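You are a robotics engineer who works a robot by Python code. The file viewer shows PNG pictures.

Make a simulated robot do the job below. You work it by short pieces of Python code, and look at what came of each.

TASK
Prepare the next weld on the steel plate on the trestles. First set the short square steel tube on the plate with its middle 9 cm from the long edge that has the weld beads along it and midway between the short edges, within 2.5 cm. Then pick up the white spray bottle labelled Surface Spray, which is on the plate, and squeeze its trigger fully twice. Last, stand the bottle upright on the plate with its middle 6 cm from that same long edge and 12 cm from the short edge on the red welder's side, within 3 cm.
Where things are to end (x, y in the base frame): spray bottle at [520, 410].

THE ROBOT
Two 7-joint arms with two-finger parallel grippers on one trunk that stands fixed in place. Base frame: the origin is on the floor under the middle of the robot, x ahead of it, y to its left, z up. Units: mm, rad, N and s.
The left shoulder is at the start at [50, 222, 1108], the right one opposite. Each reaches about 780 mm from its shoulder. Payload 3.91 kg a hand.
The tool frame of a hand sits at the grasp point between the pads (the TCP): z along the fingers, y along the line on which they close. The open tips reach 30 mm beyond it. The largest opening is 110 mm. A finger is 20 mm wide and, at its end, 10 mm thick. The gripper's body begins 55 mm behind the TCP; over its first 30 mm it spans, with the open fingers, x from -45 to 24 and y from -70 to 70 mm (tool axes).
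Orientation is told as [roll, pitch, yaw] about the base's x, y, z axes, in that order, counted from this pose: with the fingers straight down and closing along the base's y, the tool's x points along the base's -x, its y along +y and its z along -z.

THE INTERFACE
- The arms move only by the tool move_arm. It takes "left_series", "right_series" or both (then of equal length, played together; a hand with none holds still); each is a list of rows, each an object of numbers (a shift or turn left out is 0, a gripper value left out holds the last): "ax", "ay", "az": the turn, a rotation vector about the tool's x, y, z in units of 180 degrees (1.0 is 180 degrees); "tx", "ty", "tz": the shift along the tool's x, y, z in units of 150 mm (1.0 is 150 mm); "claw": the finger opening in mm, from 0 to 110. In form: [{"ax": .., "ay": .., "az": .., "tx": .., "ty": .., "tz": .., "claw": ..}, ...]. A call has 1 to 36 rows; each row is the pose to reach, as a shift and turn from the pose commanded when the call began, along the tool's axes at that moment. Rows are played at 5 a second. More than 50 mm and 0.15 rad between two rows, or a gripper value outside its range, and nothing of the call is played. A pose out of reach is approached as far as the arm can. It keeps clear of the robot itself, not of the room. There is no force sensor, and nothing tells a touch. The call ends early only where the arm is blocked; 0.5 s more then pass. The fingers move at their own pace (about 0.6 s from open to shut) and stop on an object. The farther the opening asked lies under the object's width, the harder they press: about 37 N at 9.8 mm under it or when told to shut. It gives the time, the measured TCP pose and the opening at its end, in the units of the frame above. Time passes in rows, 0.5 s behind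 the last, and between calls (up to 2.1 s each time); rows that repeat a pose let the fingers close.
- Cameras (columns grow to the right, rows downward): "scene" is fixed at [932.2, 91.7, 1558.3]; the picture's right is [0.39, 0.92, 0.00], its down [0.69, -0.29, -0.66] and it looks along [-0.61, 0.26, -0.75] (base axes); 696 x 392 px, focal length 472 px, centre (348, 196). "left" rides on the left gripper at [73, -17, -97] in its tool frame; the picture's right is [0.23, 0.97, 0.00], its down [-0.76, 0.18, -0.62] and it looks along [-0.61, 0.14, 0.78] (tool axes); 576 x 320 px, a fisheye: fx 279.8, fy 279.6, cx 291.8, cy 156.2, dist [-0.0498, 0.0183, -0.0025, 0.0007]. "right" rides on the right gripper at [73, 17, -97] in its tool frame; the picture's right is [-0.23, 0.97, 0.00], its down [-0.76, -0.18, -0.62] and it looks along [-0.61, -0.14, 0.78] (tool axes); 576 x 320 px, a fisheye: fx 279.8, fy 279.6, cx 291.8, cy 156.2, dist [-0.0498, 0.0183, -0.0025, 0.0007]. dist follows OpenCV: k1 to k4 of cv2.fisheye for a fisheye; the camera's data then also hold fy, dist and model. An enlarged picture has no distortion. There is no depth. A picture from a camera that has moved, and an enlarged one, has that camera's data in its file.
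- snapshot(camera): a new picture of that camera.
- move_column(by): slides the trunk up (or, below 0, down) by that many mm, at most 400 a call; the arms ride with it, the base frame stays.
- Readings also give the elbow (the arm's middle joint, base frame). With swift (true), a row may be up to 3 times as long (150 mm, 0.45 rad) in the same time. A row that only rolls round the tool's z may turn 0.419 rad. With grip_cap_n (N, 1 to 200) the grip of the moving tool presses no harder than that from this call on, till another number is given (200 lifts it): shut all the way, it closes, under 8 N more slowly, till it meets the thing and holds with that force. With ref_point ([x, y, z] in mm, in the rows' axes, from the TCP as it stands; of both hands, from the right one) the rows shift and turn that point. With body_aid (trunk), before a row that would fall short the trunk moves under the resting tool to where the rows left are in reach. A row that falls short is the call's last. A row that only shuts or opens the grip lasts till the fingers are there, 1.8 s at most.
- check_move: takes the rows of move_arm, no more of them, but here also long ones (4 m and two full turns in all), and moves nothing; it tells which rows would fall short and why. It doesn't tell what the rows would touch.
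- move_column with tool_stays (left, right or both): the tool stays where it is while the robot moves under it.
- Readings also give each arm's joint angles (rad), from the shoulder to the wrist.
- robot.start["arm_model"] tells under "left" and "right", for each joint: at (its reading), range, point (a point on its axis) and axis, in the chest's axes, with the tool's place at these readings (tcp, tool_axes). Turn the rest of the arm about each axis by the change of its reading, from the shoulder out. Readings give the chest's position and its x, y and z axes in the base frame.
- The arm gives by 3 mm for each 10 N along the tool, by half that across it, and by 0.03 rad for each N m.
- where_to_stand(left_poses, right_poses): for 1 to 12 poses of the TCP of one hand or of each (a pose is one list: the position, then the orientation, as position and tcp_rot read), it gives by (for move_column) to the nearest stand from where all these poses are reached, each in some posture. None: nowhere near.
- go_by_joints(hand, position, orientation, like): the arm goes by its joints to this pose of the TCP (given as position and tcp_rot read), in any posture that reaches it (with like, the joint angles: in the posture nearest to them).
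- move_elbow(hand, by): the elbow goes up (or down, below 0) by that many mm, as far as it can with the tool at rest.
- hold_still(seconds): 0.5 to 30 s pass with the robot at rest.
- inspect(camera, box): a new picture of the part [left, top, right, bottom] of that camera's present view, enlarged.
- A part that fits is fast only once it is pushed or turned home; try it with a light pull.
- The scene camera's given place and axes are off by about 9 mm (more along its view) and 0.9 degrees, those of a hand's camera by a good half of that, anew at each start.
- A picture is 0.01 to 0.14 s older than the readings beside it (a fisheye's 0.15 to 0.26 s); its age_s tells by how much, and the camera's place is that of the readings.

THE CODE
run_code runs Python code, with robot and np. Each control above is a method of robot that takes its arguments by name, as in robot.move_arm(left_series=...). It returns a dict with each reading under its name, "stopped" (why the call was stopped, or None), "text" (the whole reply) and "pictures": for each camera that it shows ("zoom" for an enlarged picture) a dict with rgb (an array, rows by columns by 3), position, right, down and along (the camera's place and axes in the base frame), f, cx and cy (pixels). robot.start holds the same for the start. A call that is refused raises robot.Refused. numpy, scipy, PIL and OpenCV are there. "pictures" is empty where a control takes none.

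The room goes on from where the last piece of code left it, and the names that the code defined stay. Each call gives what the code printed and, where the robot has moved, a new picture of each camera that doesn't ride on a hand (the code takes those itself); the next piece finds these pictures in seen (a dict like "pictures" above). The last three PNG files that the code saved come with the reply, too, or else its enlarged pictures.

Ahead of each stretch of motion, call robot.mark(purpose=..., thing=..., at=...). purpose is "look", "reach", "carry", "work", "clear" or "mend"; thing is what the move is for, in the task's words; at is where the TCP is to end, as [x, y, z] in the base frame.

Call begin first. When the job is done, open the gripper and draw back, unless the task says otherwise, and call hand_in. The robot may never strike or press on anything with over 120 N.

Request:
begin()

```text
The code runs in /workdir/runs/start0.
time_s: 0.0
left_position: [368.3, 416.5, 1137.2]
left_tcp_rot: [0.001, 0.001, 0.0]
left_gripper_width: 109.6
left_joint angles: [-0.101, 2.176, 0.314, 1.623, 2.187, -1.696, 0.222]
left_elbow: [87.3, 461.1, 1277.9]
right_position: [335.6, 61.1, 1124.8]
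right_tcp_rot: [0.002, 0.001, 0.0]
right_gripper_width: 110.0
right_joint angles: [2.03, 0.056, -1.377, 1.52, -1.112, 1.791, -1.58]
right_elbow: [317.3, -218.3, 1244.0]
trunk travel left (down, up): [-350.0, 132.0]
chest position: [-0.2, 0.6, 1107.3]
chest axes: [[1.0, 0.0, 0.0], [0.0, 1.0, 0.0], [0.0, 0.0, 1.0]]
at 0 s; pictures: scene
```

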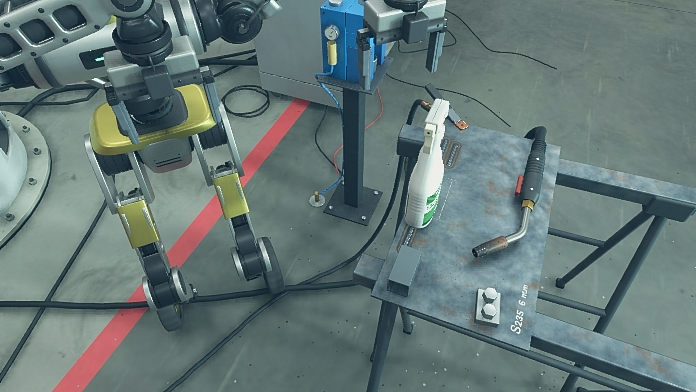

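```python
from PIL import Image
import json
print(robot.start.keys())
print(robot.start['text'])
print(robot.start['arm_model'])
p=robot.start['pictures']['scene']
print({k:v for k,v in p.items() if k!='rgb'})
def save(p,name,s=1):
    im=Image.fromarray(np.asarray(p['rgb']).astype(np.uint8))
    if s!=1: im=im.resize((int(im.width*s),int(im.height*s)),Image.LANCZOS)
    im.save(name)
z=robot.inspect(camera='scene',box=[340,70,600,370])
print(z['text'])
print({k:v for k,v in z['pictures']['zoom'].items() if k!='rgb'}, z['pictures']['zoom']['rgb'].shape)
save(z['pictures']['zoom'],'z0.png')
L0=robot.snapshot(camera='left');R0=robot.snapshot(camera='right')
print(L0['text'])
print({k:v for k,v in L0['pictures']['left'].items() if k!='rgb'})
save(L0['pictures']['left'],'l0.png',2);save(R0['pictures']['right'],'r0.png',2)
```

```text
dict_keys(['stopped', 'text', 'time_s', 'left_position', 'left_tcp_rot', 'left_gripper_width', 'left_joint angles', 'left_elbow', 'right_position', 'right_tcp_rot', 'right_gripper_width', 'right_joint angles', 'right_elbow', 'trunk travel left (down, up)', 'chest position', 'chest axes', 'pictures', 'arm_model'])
time_s: 0.0
left_position: [368.3, 416.5, 1137.2]
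left_tcp_rot: [0.001, 0.001, 0.0]
left_gripper_width: 109.6
left_joint angles: [-0.101, 2.176, 0.314, 1.623, 2.187, -1.696, 0.222]
left_elbow: [87.3, 461.1, 1277.9]
right_position: [335.6, 61.1, 1124.8]
right_tcp_rot: [0.002, 0.001, 0.0]
right_gripper_width: 110.0
right_joint angles: [2.03, 0.056, -1.377, 1.52, -1.112, 1.791, -1.58]
right_elbow: [317.3, -218.3, 1244.0]
trunk travel left (down, up): [-350.0, 132.0]
chest position: [-0.2, 0.6, 1107.3]
chest axes: [[1.0, 0.0, 0.0], [0.0, 1.0, 0.0], [0.0, 0.0, 1.0]]
{'left': {'at': [-0.1014, 2.17625, 0.31364, 1.62316, 2.18725, -1.69733, 0.22183], 'range': [[-1.15192, 2.96706], [-0.40143, 2.56563], [-2.56563, 2.56563], [0.03491, 2.51327], [-2.86234, 2.86234], [-2.00713, 2.00713], [-3.00197, 3.00197]], 'point': [[50.0, 157.8, 0.0], [50.0, 222.2, 0.0], [55.1, 295.6, 50.6], [86.6, 463.4, 171.6], [178.0, 459.5, 194.7], [367.5, 416.7, 219.4], [367.5, 416.8, 164.4]], 'axis': [[0.0, -1.0, 0.0], [0.9949, 0.0, -0.1013], [-0.0577, -0.8222, -0.5662], [0.2277, 0.5414, -0.8093], [-0.9677, 0.2185, -0.1261], [-0.2202, -0.9755, -0.0001], [0.0, -0.0001, 1.0]], 'slides': [False, False, False, False, False, False, False], 'tcp': [367.5, 416.8, 29.4], 'tool_axes': [[-1.0, 0.0002, 0.0], [0.0002, 1.0, 0.0001], [0.0, 0.0001, -1.0]]}, 'right': {'at': [2.03017, 0.05533, -1.37741, 1.52088, -1.11212, 1.79018, -1.5797], 'range': [[-1.15192, 2.96706], [-0.40143, 2.56563], [-2.56563, 2.56563], [0.03491, 2.51327], [-2.86234, 2.86234], [-2.00713, 2.00713], [-3.00197, 3.00197]], 'point': [[50.0, -157.8, 0.0], [50.0, -222.2, 0.0], [129.9, -227.2, 39.5], [315.6, -219.1, 135.7], [334.3, -131.3, 164.5], [335.9, 59.8, 207.2], [335.9, 59.9, 152.2]], 'axis': [[0.0, -1.0, 0.0], [0.4434, 0.0, -0.8963], [0.8949, -0.0553, 0.4428], [-0.4447, -0.1919, 0.8749], [0.0082, 0.9759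, 0.2182], [-1.0, 0.0085, -0.0003], [0.0003, 0.0006, -1.0]], 'slides': [False, False, False, False, False, False, False], 'tcp': [335.9, 60.0, 17.2], 'tool_axes': [[-1.0, -0.0004, -0.0003], [-0.0004, 1.0, 0.0006], [0.0003, 0.0006, -1.0]]}}
{'position': array([ 932.2,   91.7, 1558.3]), 'right': array([0.3879, 0.9217, 0.    ]), 'down': array([ 0.6946, -0.2923, -0.6574]), 'along': array([-0.6059,  0.255 , -0.7536]), 'f': 472.3, 'cx': 348.0, 'cy': 196.0, 'age_s': 0.023}
1.31 times; it has an f, cx and cy of its own
{'position': array([ 932.2,   91.7, 1558.3]), 'right': array([0.3879, 0.9217, 0.    ]), 'down': array([ 0.6946, -0.2923, -0.6574]), 'along': array([-0.6059,  0.255 , -0.7536]), 'f': 617.1, 'cx': 241.3, 'cy': 164.6, 'age_s': 0.023} (392, 696, 3)
taken
{'position': array([ 295.4,  400.2, 1233.3]), 'right': array([-2.269e-01,  9.739e-01,  5.000e-04]), 'down': array([0.7622, 0.1773, 0.6226]), 'along': array([ 0.6063,  0.1417, -0.7826]), 'f': 279.8, 'cx': 291.8, 'cy': 156.2, 'fy': 279.6, 'dist': array([-0.0498,  0.0183, -0.0025,  0.0007]), 'model': 'fisheye', 'age_s': 0.209}
at 0 s; pictures: z0.png, l0.png, r0.png
```

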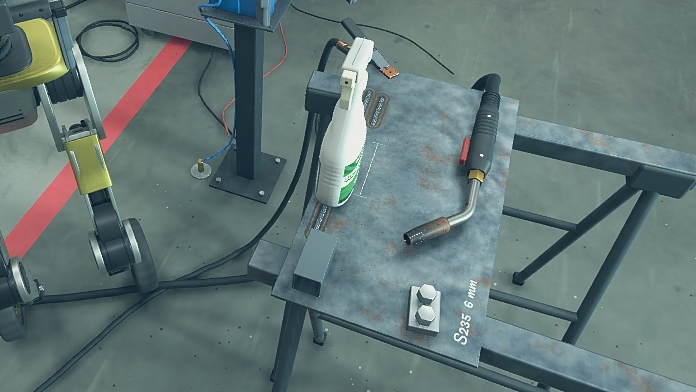

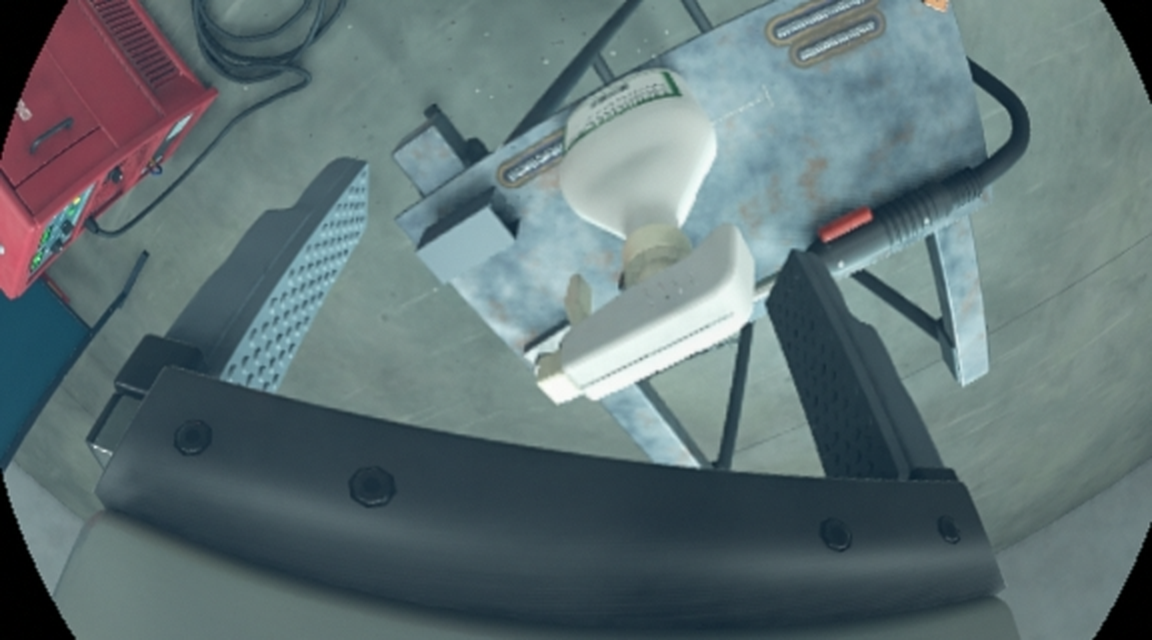

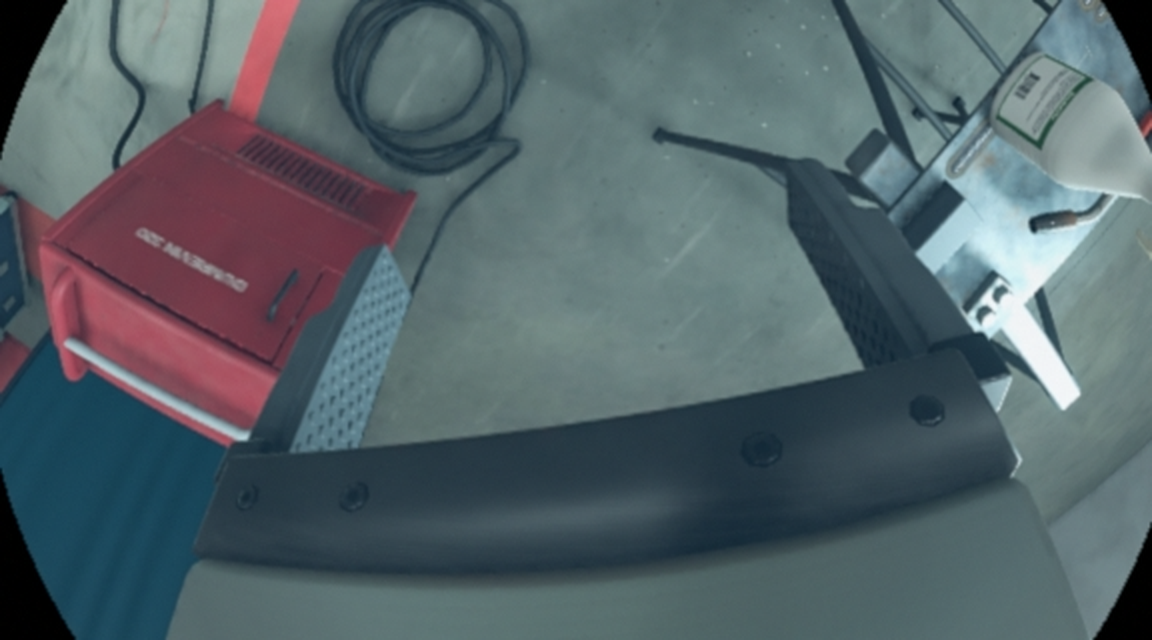

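```python
def insp(cam,box,name,s=1.5):
    z=robot.inspect(camera=cam,box=box)['pictures']['zoom']
    save(z,name,s); print(name,{k:(np.round(v,4).tolist() if not isinstance(v,str) else v) for k,v in z.items() if k!='rgb'}, z['rgb'].shape)
    return z
zb=insp('scene',[370,85,490,235],'zb.png',2)
zt=insp('scene',[350,220,470,310],'zt.png',2)
zl=insp('left',[240,10,400,210],'zl.png',2)
```

```text
zb.png {'position': [932.2, 91.7, 1558.3], 'right': [0.3879, 0.9217, 0.0], 'down': [0.6946, -0.2923, -0.6574], 'along': [-0.6059, 0.255, -0.7536], 'f': 1234.3, 'cx': 133.7, 'cy': 290.1, 'age_s': 0.023} (392, 696, 3)
zt.png {'position': [932.2, 91.7, 1558.3], 'right': [0.3879, 0.9217, 0.0], 'down': [0.6946, -0.2923, -0.6574], 'along': [-0.6059, 0.255, -0.7536], 'f': 2057.2, 'cx': 78.0, 'cy': -104.5, 'age_s': 0.023} (392, 696, 3)
zl.png {'position': [295.4, 400.2, 1233.3], 'right': [-0.2269, 0.9739, 0.0005], 'down': [0.7622, 0.1773, 0.6226], 'along': [0.6063, 0.1417, -0.7826], 'f': 690.2, 'cx': 200.5, 'cy': 432.8, 'age_s': 0.209} (576, 576, 3)
at 0 s; pictures: zb.png, zt.png, zl.png
```

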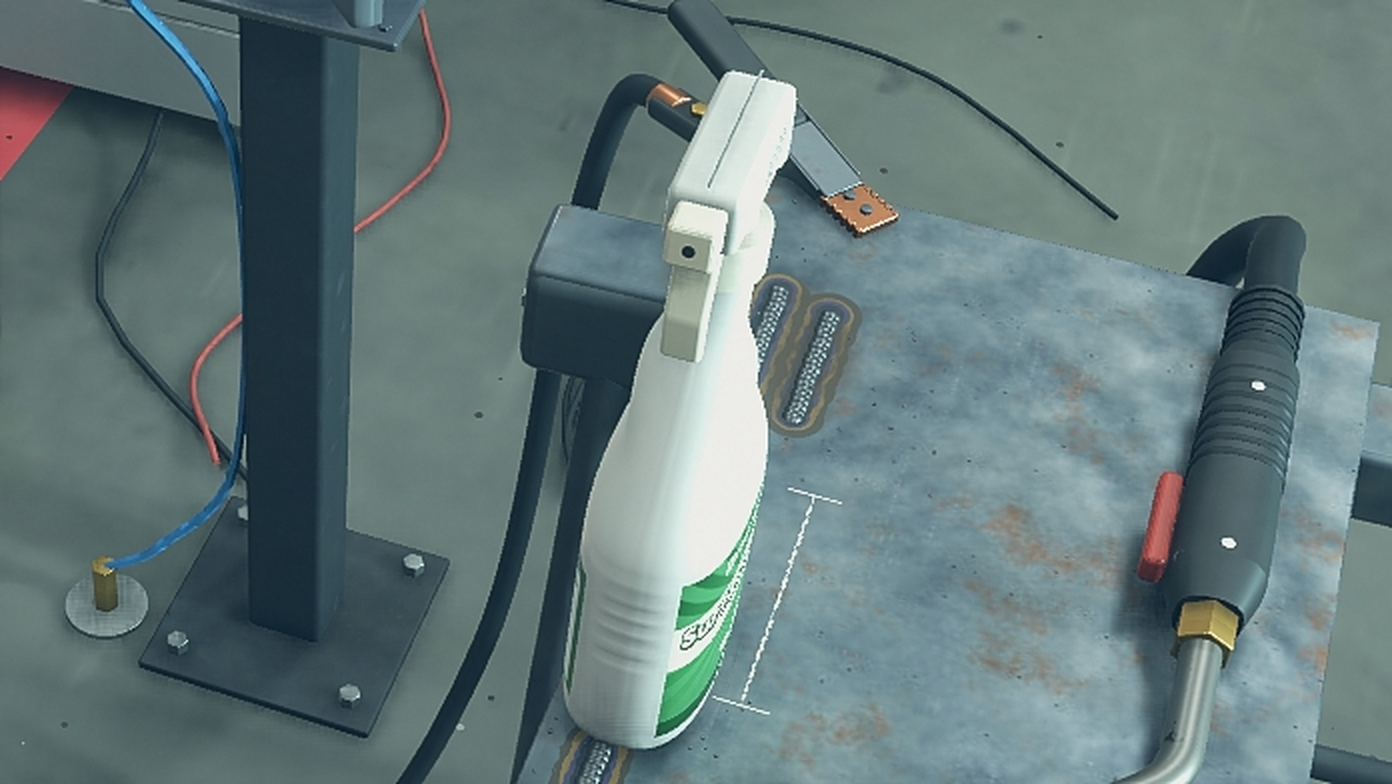

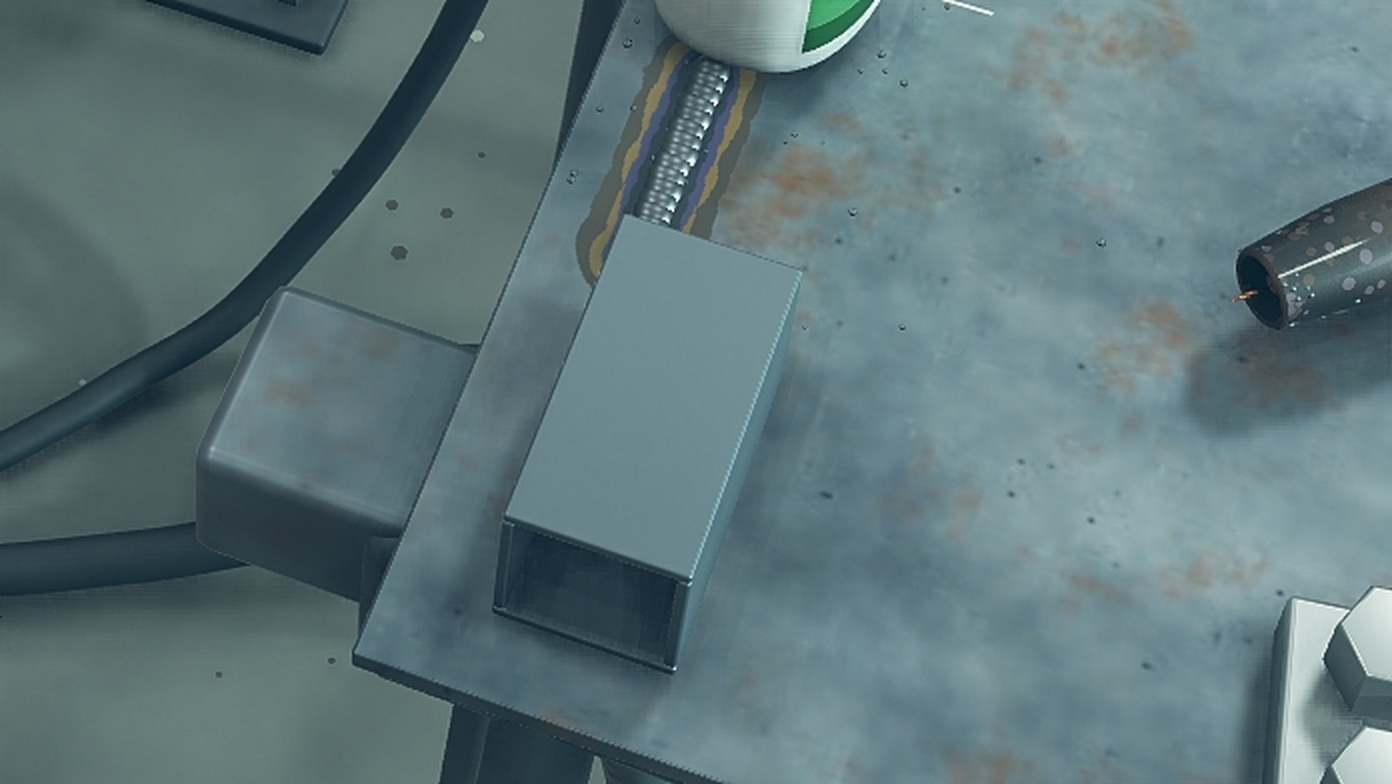

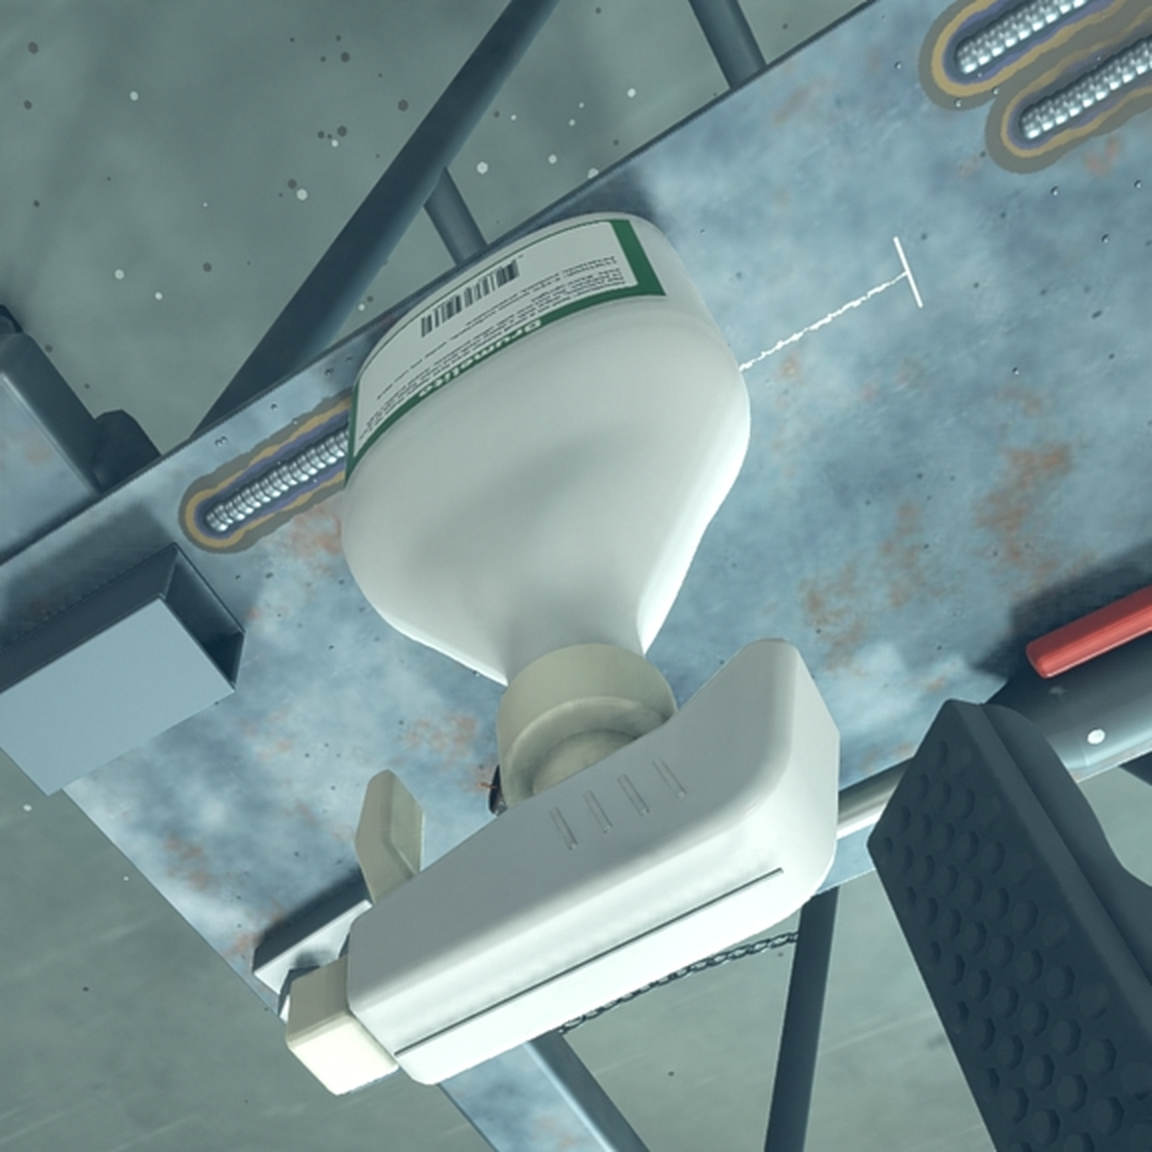

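```python
zl2=insp('left',[180,50,300,170],'zl2.png',2)
zl3=insp('left',[360,0,520,140],'zl3.png',2)
zr=insp('right',[420,10,576,180],'zr.png',2)
```

```text
zl2.png {'position': [295.4, 400.2, 1233.3], 'right': [-0.2269, 0.9739, 0.0005], 'down': [0.7622, 0.1773, 0.6226], 'along': [0.6063, 0.1417, -0.7826], 'f': 1189.0, 'cx': 539.0, 'cy': 512.6, 'age_s': 0.209} (576, 576, 3)
zl3.png {'position': [295.4, 400.2, 1233.3], 'right': [-0.2269, 0.9739, 0.0005], 'down': [0.7622, 0.1773, 0.6226], 'along': [0.6063, 0.1417, -0.7826], 'f': 521.9, 'cx': -130.5, 'cy': 545.3, 'age_s': 0.209} (576, 576, 3)
zr.png {'position': [261.4, 76.1, 1222.2], 'right': [0.228, 0.9736, -0.0001], 'down': [0.7612, -0.1781, 0.6236], 'along': [0.6072, -0.1423, -0.7817], 'f': 251.3, 'cx': 37.0, 'cy': 538.7, 'age_s': 0.201} (576, 576, 3)
at 0 s; pictures: zl2.png, zl3.png, zr.png
```

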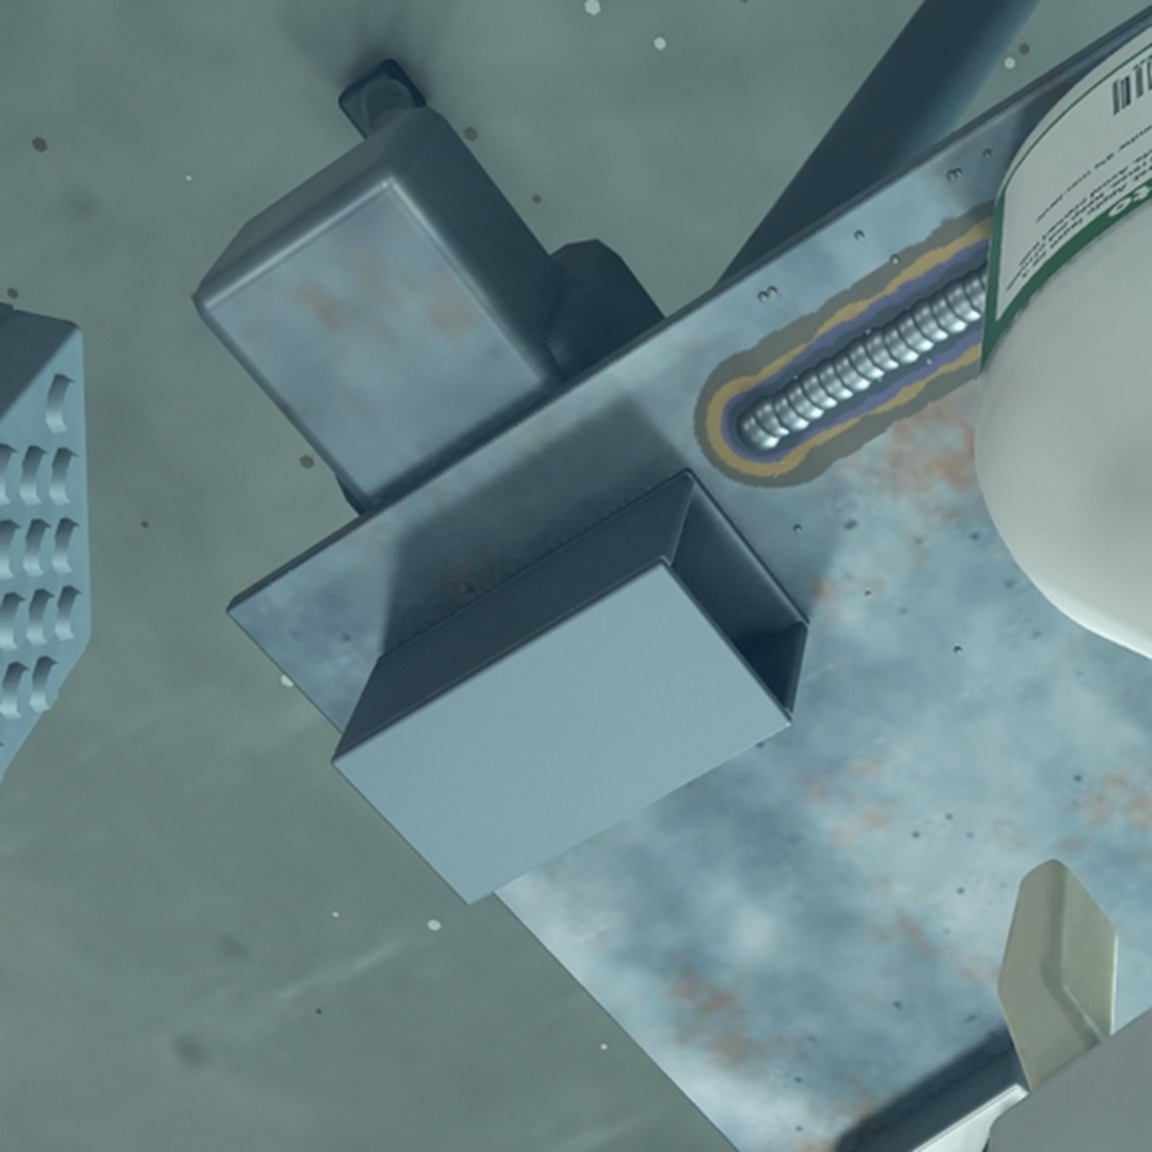

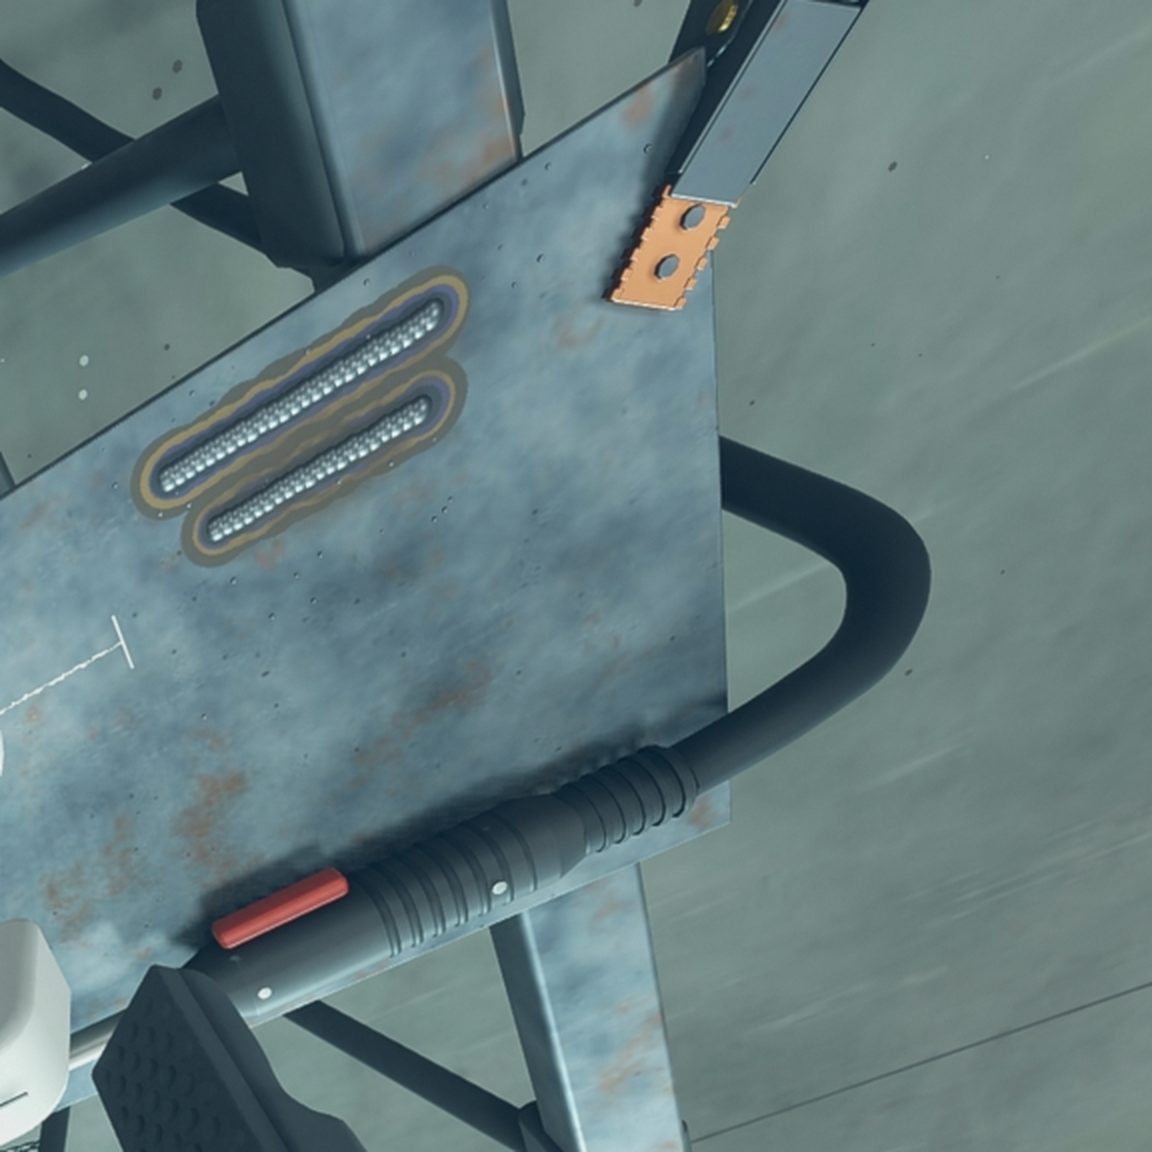

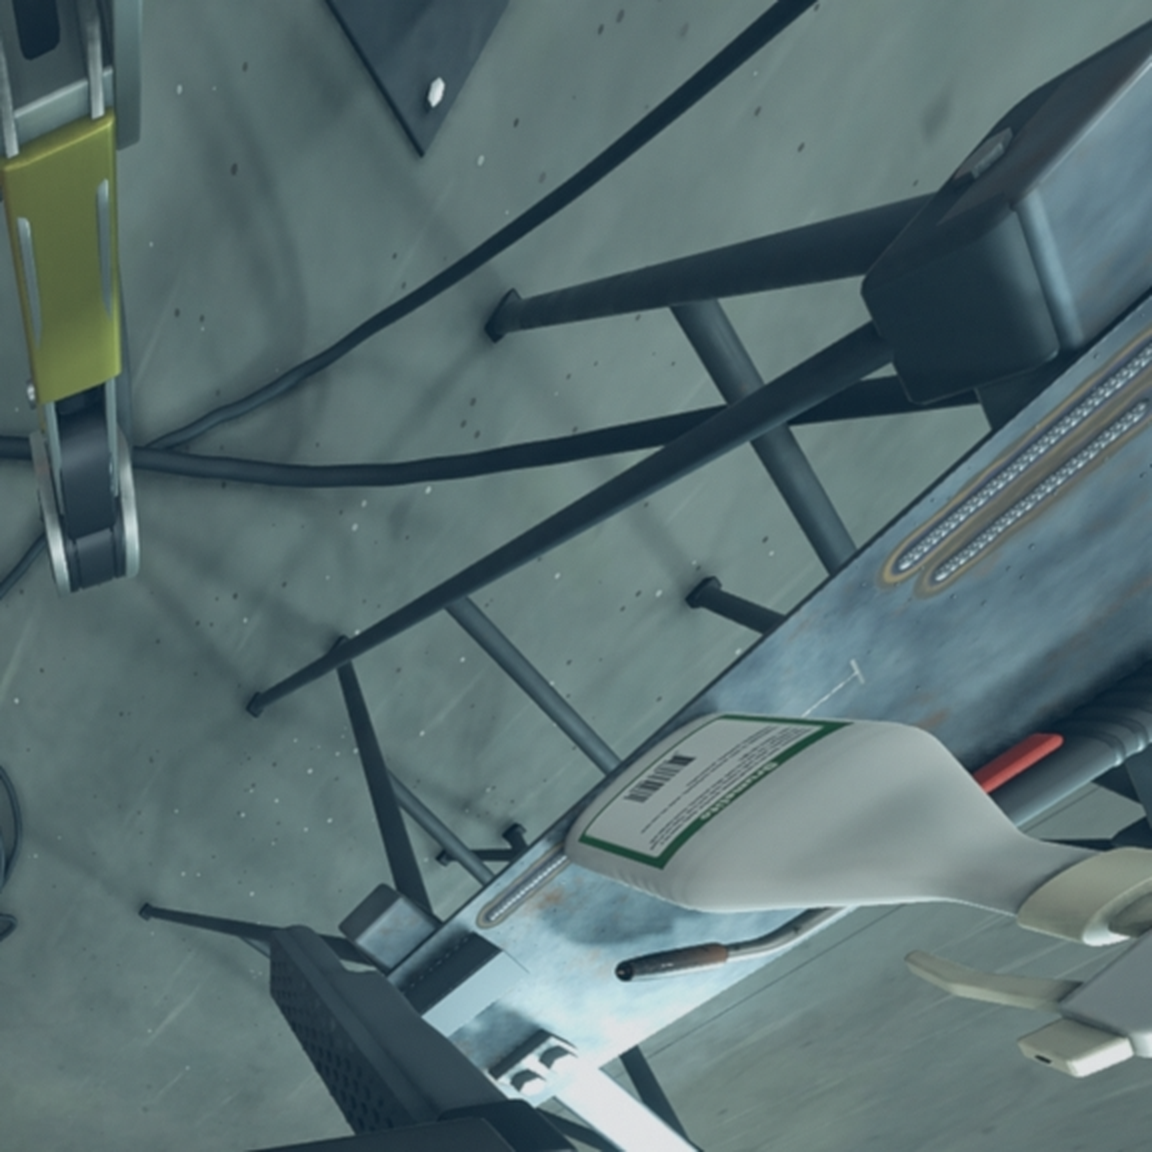

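```python
import cv2
from scipy.spatial.transform import Rotation as Rot
from scipy.optimize import least_squares
np.set_printoptions(precision=1,suppress=True,linewidth=160)
def ray(p,u,v,s=2):
    u=u/s;v=v/s
    if p.get('model')=='fisheye':
        K=np.array([[p['f'],0,p['cx']],[0,p['fy'],p['cy']],[0,0,1]])
        x,y=cv2.fisheye.undistortPoints(np.array([[[u,v]]],float),K,np.array(p['dist'],float)).ravel()
    else:
        x=(u-p['cx'])/p['f'];y=(v-p['cy'])/p['f']
    d=x*np.array(p['right'])+y*np.array(p['down'])+np.array(p['along'])
    return np.array(p['position'],float),d/np.linalg.norm(d)
def proj(p,X,s=2):
    X=np.atleast_2d(X)-np.array(p['position'])
    c=np.stack([X@p['right'],X@p['down'],X@p['along']],1)
    if p.get('model')=='fisheye':
        r=np.hypot(c[:,0],c[:,1]);th=np.arctan2(r,c[:,2]);k=p['dist']
        td=th*(1+k[0]*th**2+k[1]*th**4+k[2]*th**6+k[3]*th**8)
        return s*np.stack([p['f']*td*c[:,0]/r+p['cx'],p['fy']*td*c[:,1]/r+p['cy']],1)
    return s*np.stack([p['f']*c[:,0]/c[:,2]+p['cx'],p['f']*c[:,1]/c[:,2]+p['cy']],1)
def tri(*rs):
    A=np.zeros((3,3));b=np.zeros(3)
    for o,d in rs:
        M=np.eye(3)-np.outer(d,d);A+=M;b+=M@o
    X=np.linalg.solve(A,b)
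    return X,[round(float(np.linalg.norm(np.cross(X-o,d))),1) for o,d in rs]
def onz(r,z):
    o,d=r;return o+d*(z-o[2])/d[2]
F={'A':[(zt,355,650),(zl2,228,610)],
'T1':[(zt,626,214),(zl2,667,559)],'T2':[(zt,802,268),(zl2,792,722)],'T3':[(zt,692,580),(zl2,470,903)],'T4':[(zt,504,517),(zl2,333,763)],
'T4b':[(zt,493,610),(zl2,378,660)],
'chalk':[(zb,813,496),(zl,907,272),(zr,857,672)],
'bead2':[(zb,793,420),(zl3,214,534),(zr,940,578)],
'C':[(zb,1379,323),(zl3,731,823)],
'cl1':[(zb,858,236),(zl3,612,299)],'cl2':[(zb,899,217),(zl3,681,307)],
's1':[(zb,1258,385),(zl3,499,888)],'s2':[(zb,1229,542),(zl3,264,993)],
'noz':[(zb,688,252),(zr,1044,1058)],
'seam1':[(zb,709,187),(zl,397,1054)],'seam2':[(zb,762,72),(zl,782,870)],
'trig':[(zb,680,359),(zl,385,771),(zr,910,958)],
'wire':[(zt,1233,299),(zl,478,785)],
}
for k,v in F.items():
    print(k,*tri(*[ray(*a) for a in v]))
```

```text
A [559.8 289.8 810. ] [2.5, 2.5]
T1 [507.6 375.7 847.8] [1.8, 1.8]
T2 [535.1 402.6 849.4] [1.6, 1.6]
T3 [591.2 347.  849. ] [2.0, 2.0]
T4 [564.1 319.4 849.1] [1.9, 1.9]
T4b [563.4 319.5 811.6] [2.2, 2.2]
chalk [374.4 571.9 805.6] [2.2, 0.6, 2.4]
bead2 [332.8 587.5 806.2] [1.7, 0.7, 2.3]
C [382.8 856.5 811.5] [0.9, 0.9]
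cl1 [240.6 677.8 808.1] [0.8, 0.8]
cl2 [237.4 701.2 808.9] [0.4, 0.4]
s1 [420.5 748.3 847.8] [0.3, 0.3]
s2 [488.  681.7 848.8] [0.2, 0.2]
noz [ 463.9  425.2 1062.7] [1.8, 1.8]
seam1 [ 453.5  436.6 1078.3] [0.1, 0.1]
seam2 [ 406.5  483.6 1074.2] [0.4, 0.4]
trig [ 451.4  435.5 1003.5] [3.3, 2.4, 1.1]
wire [566.6 492.6 829.4] [0.8, 0.8]
at 0 s; pictures: none, as the robot has not moved
```

```python
A=onz(ray(zl2,228,610),810);B=onz(ray(zl3,704,47),810);C=onz(ray(zl3,731,823),810)
As=onz(ray(zt,355,650),810);Cs=onz(ray(zb,1379,323),810);Ds=onz(ray(z0 if 'z0' in dir() else z['pictures']['zoom'],476,366,1),810)
print(A,B,C,As,Cs,Ds)
print(np.linalg.norm(B-A),np.linalg.norm(C-B),np.linalg.norm(Ds-As),np.linalg.norm(Cs-Ds))
e1=(B-A)/np.linalg.norm(B-A);e2=np.array([e1[1],-e1[0],0]);print(e1*100,e2*100,np.degrees(np.arctan2(e1[1],e1[0])))
print('bottle target',A+120*e1+60*e2,'tube target',(A+B)/2+90*e2)
for u,v in [(813,496),(745,703)]: print(onz(ray(zb,u,v),810))
zh=insp('scene',[412,90,462,160],'zh.png',2)
zh2=insp('right',[520,90,576,160],'zh2.png',2)
zh3=insp('left',[255,95,385,210],'zh3.png',2)
```

```text
[558.6 287.5 810. ] [185.2 660.8 810. ] [383.2 859.5 810. ] [560.8 292.1 810. ] [382.1 856.8 810. ] [753.1 486.  810. ]
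527.9925520024361 280.43156261681236 273.10781927517417 524.5211814436195
[-70.7  70.7   0. ] [70.7 70.7  0. ] 135.00236761932842
bottle target [516.2 414.8 810. ] tube target [435.6 537.8 810. ]
[375.6 571.4 810. ]
[459.9 490.2 810. ]
zh.png {'position': [932.2, 91.7, 1558.3], 'right': [0.3879, 0.9217, 0.0], 'down': [0.6946, -0.2923, -0.6574], 'along': [-0.6059, 0.255, -0.7536], 'f': 2644.9, 'cx': -150.4, 'cy': 593.6, 'age_s': 0.023} (392, 696, 3)
zh2.png {'position': [261.4, 76.1, 1222.2], 'right': [0.228, 0.9736, -0.0001], 'down': [0.7612, -0.1781, 0.6236], 'along': [0.6072, -0.1423, -0.7817], 'f': 800.9, 'cx': -889.9, 'cy': 449.1, 'age_s': 0.201} (576, 576, 3)
zh3.png {'position': [295.4, 400.2, 1233.3], 'right': [-0.2269, 0.9739, 0.0005], 'down': [0.7622, 0.1773, 0.6226], 'along': [0.6063, 0.1417, -0.7826], 'f': 1176.1, 'cx': 158.3, 'cy': 305.1, 'age_s': 0.209} (576, 576, 3)
at 0 s; pictures: zh.png, zh2.png, zh3.png
```

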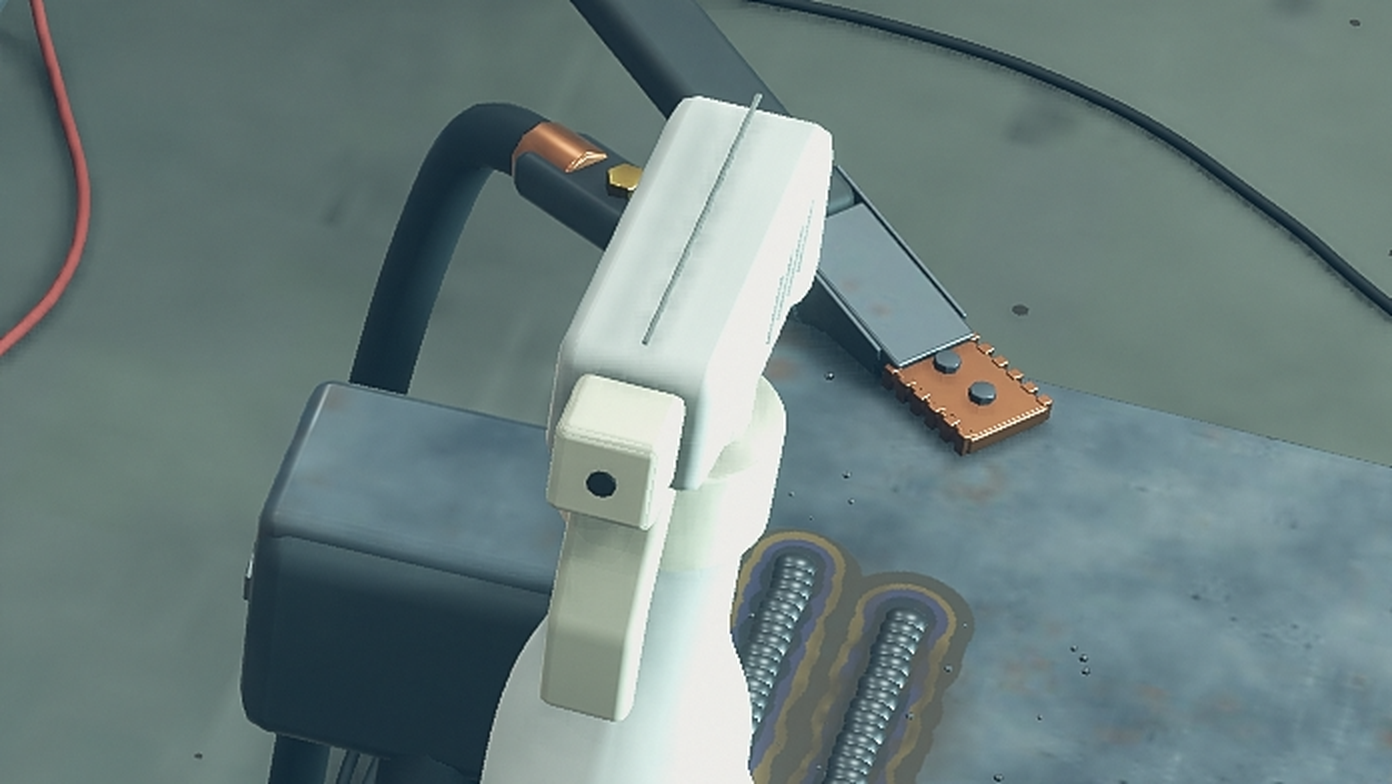

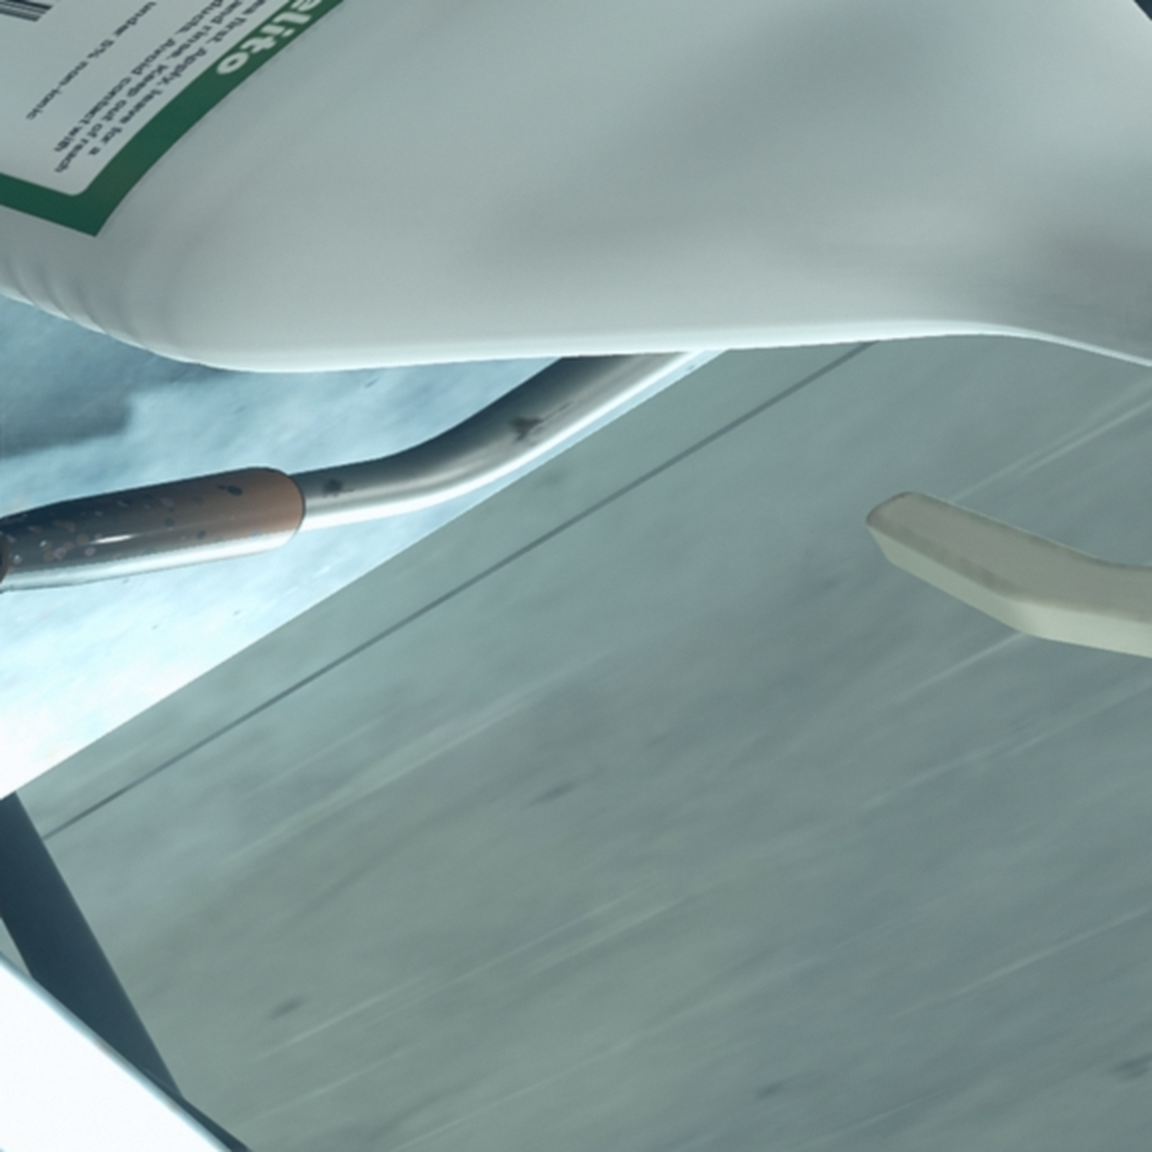

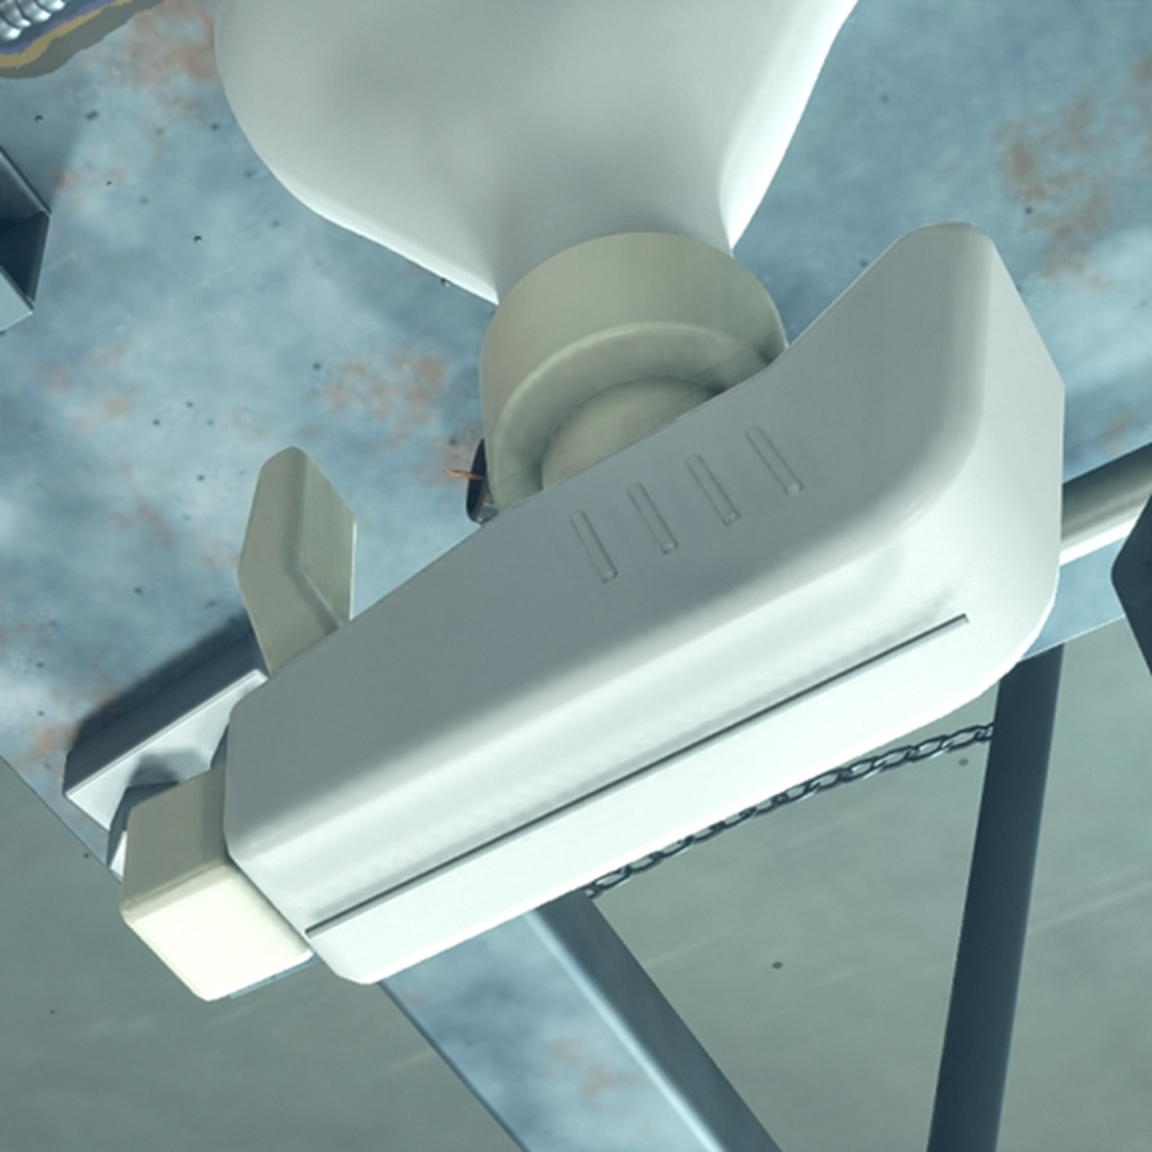

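```python
zg1=insp('scene',[60,0,260,150],'zg1.png',2)
zg2=insp('scene',[330,0,490,100],'zg2.png',2)
zr2=insp('right',[480,60,576,220],'zr2.png',2)
```

```text
zg1.png {'position': [932.2, 91.7, 1558.3], 'right': [0.3879, 0.9217, 0.0], 'down': [0.6946, -0.2923, -0.6574], 'along': [-0.6059, 0.255, -0.7536], 'f': 1234.3, 'cx': 839.3, 'cy': 512.2, 'age_s': 0.023} (392, 696, 3)
zg2.png {'position': [932.2, 91.7, 1558.3], 'right': [0.3879, 0.9217, 0.0], 'down': [0.6946, -0.2923, -0.6574], 'along': [-0.6059, 0.255, -0.7536], 'f': 1851.4, 'cx': 105.0, 'cy': 768.3, 'age_s': 0.023} (392, 696, 3)
zr2.png {'position': [261.4, 76.1, 1222.2], 'right': [0.228, 0.9736, -0.0001], 'down': [0.7612, -0.1781, 0.6236], 'along': [0.6072, -0.1423, -0.7817], 'f': 522.2, 'cx': -428.4, 'cy': 350.9, 'age_s': 0.201} (576, 576, 3)
at 0 s; pictures: zg1.png, zg2.png, zr2.png
```

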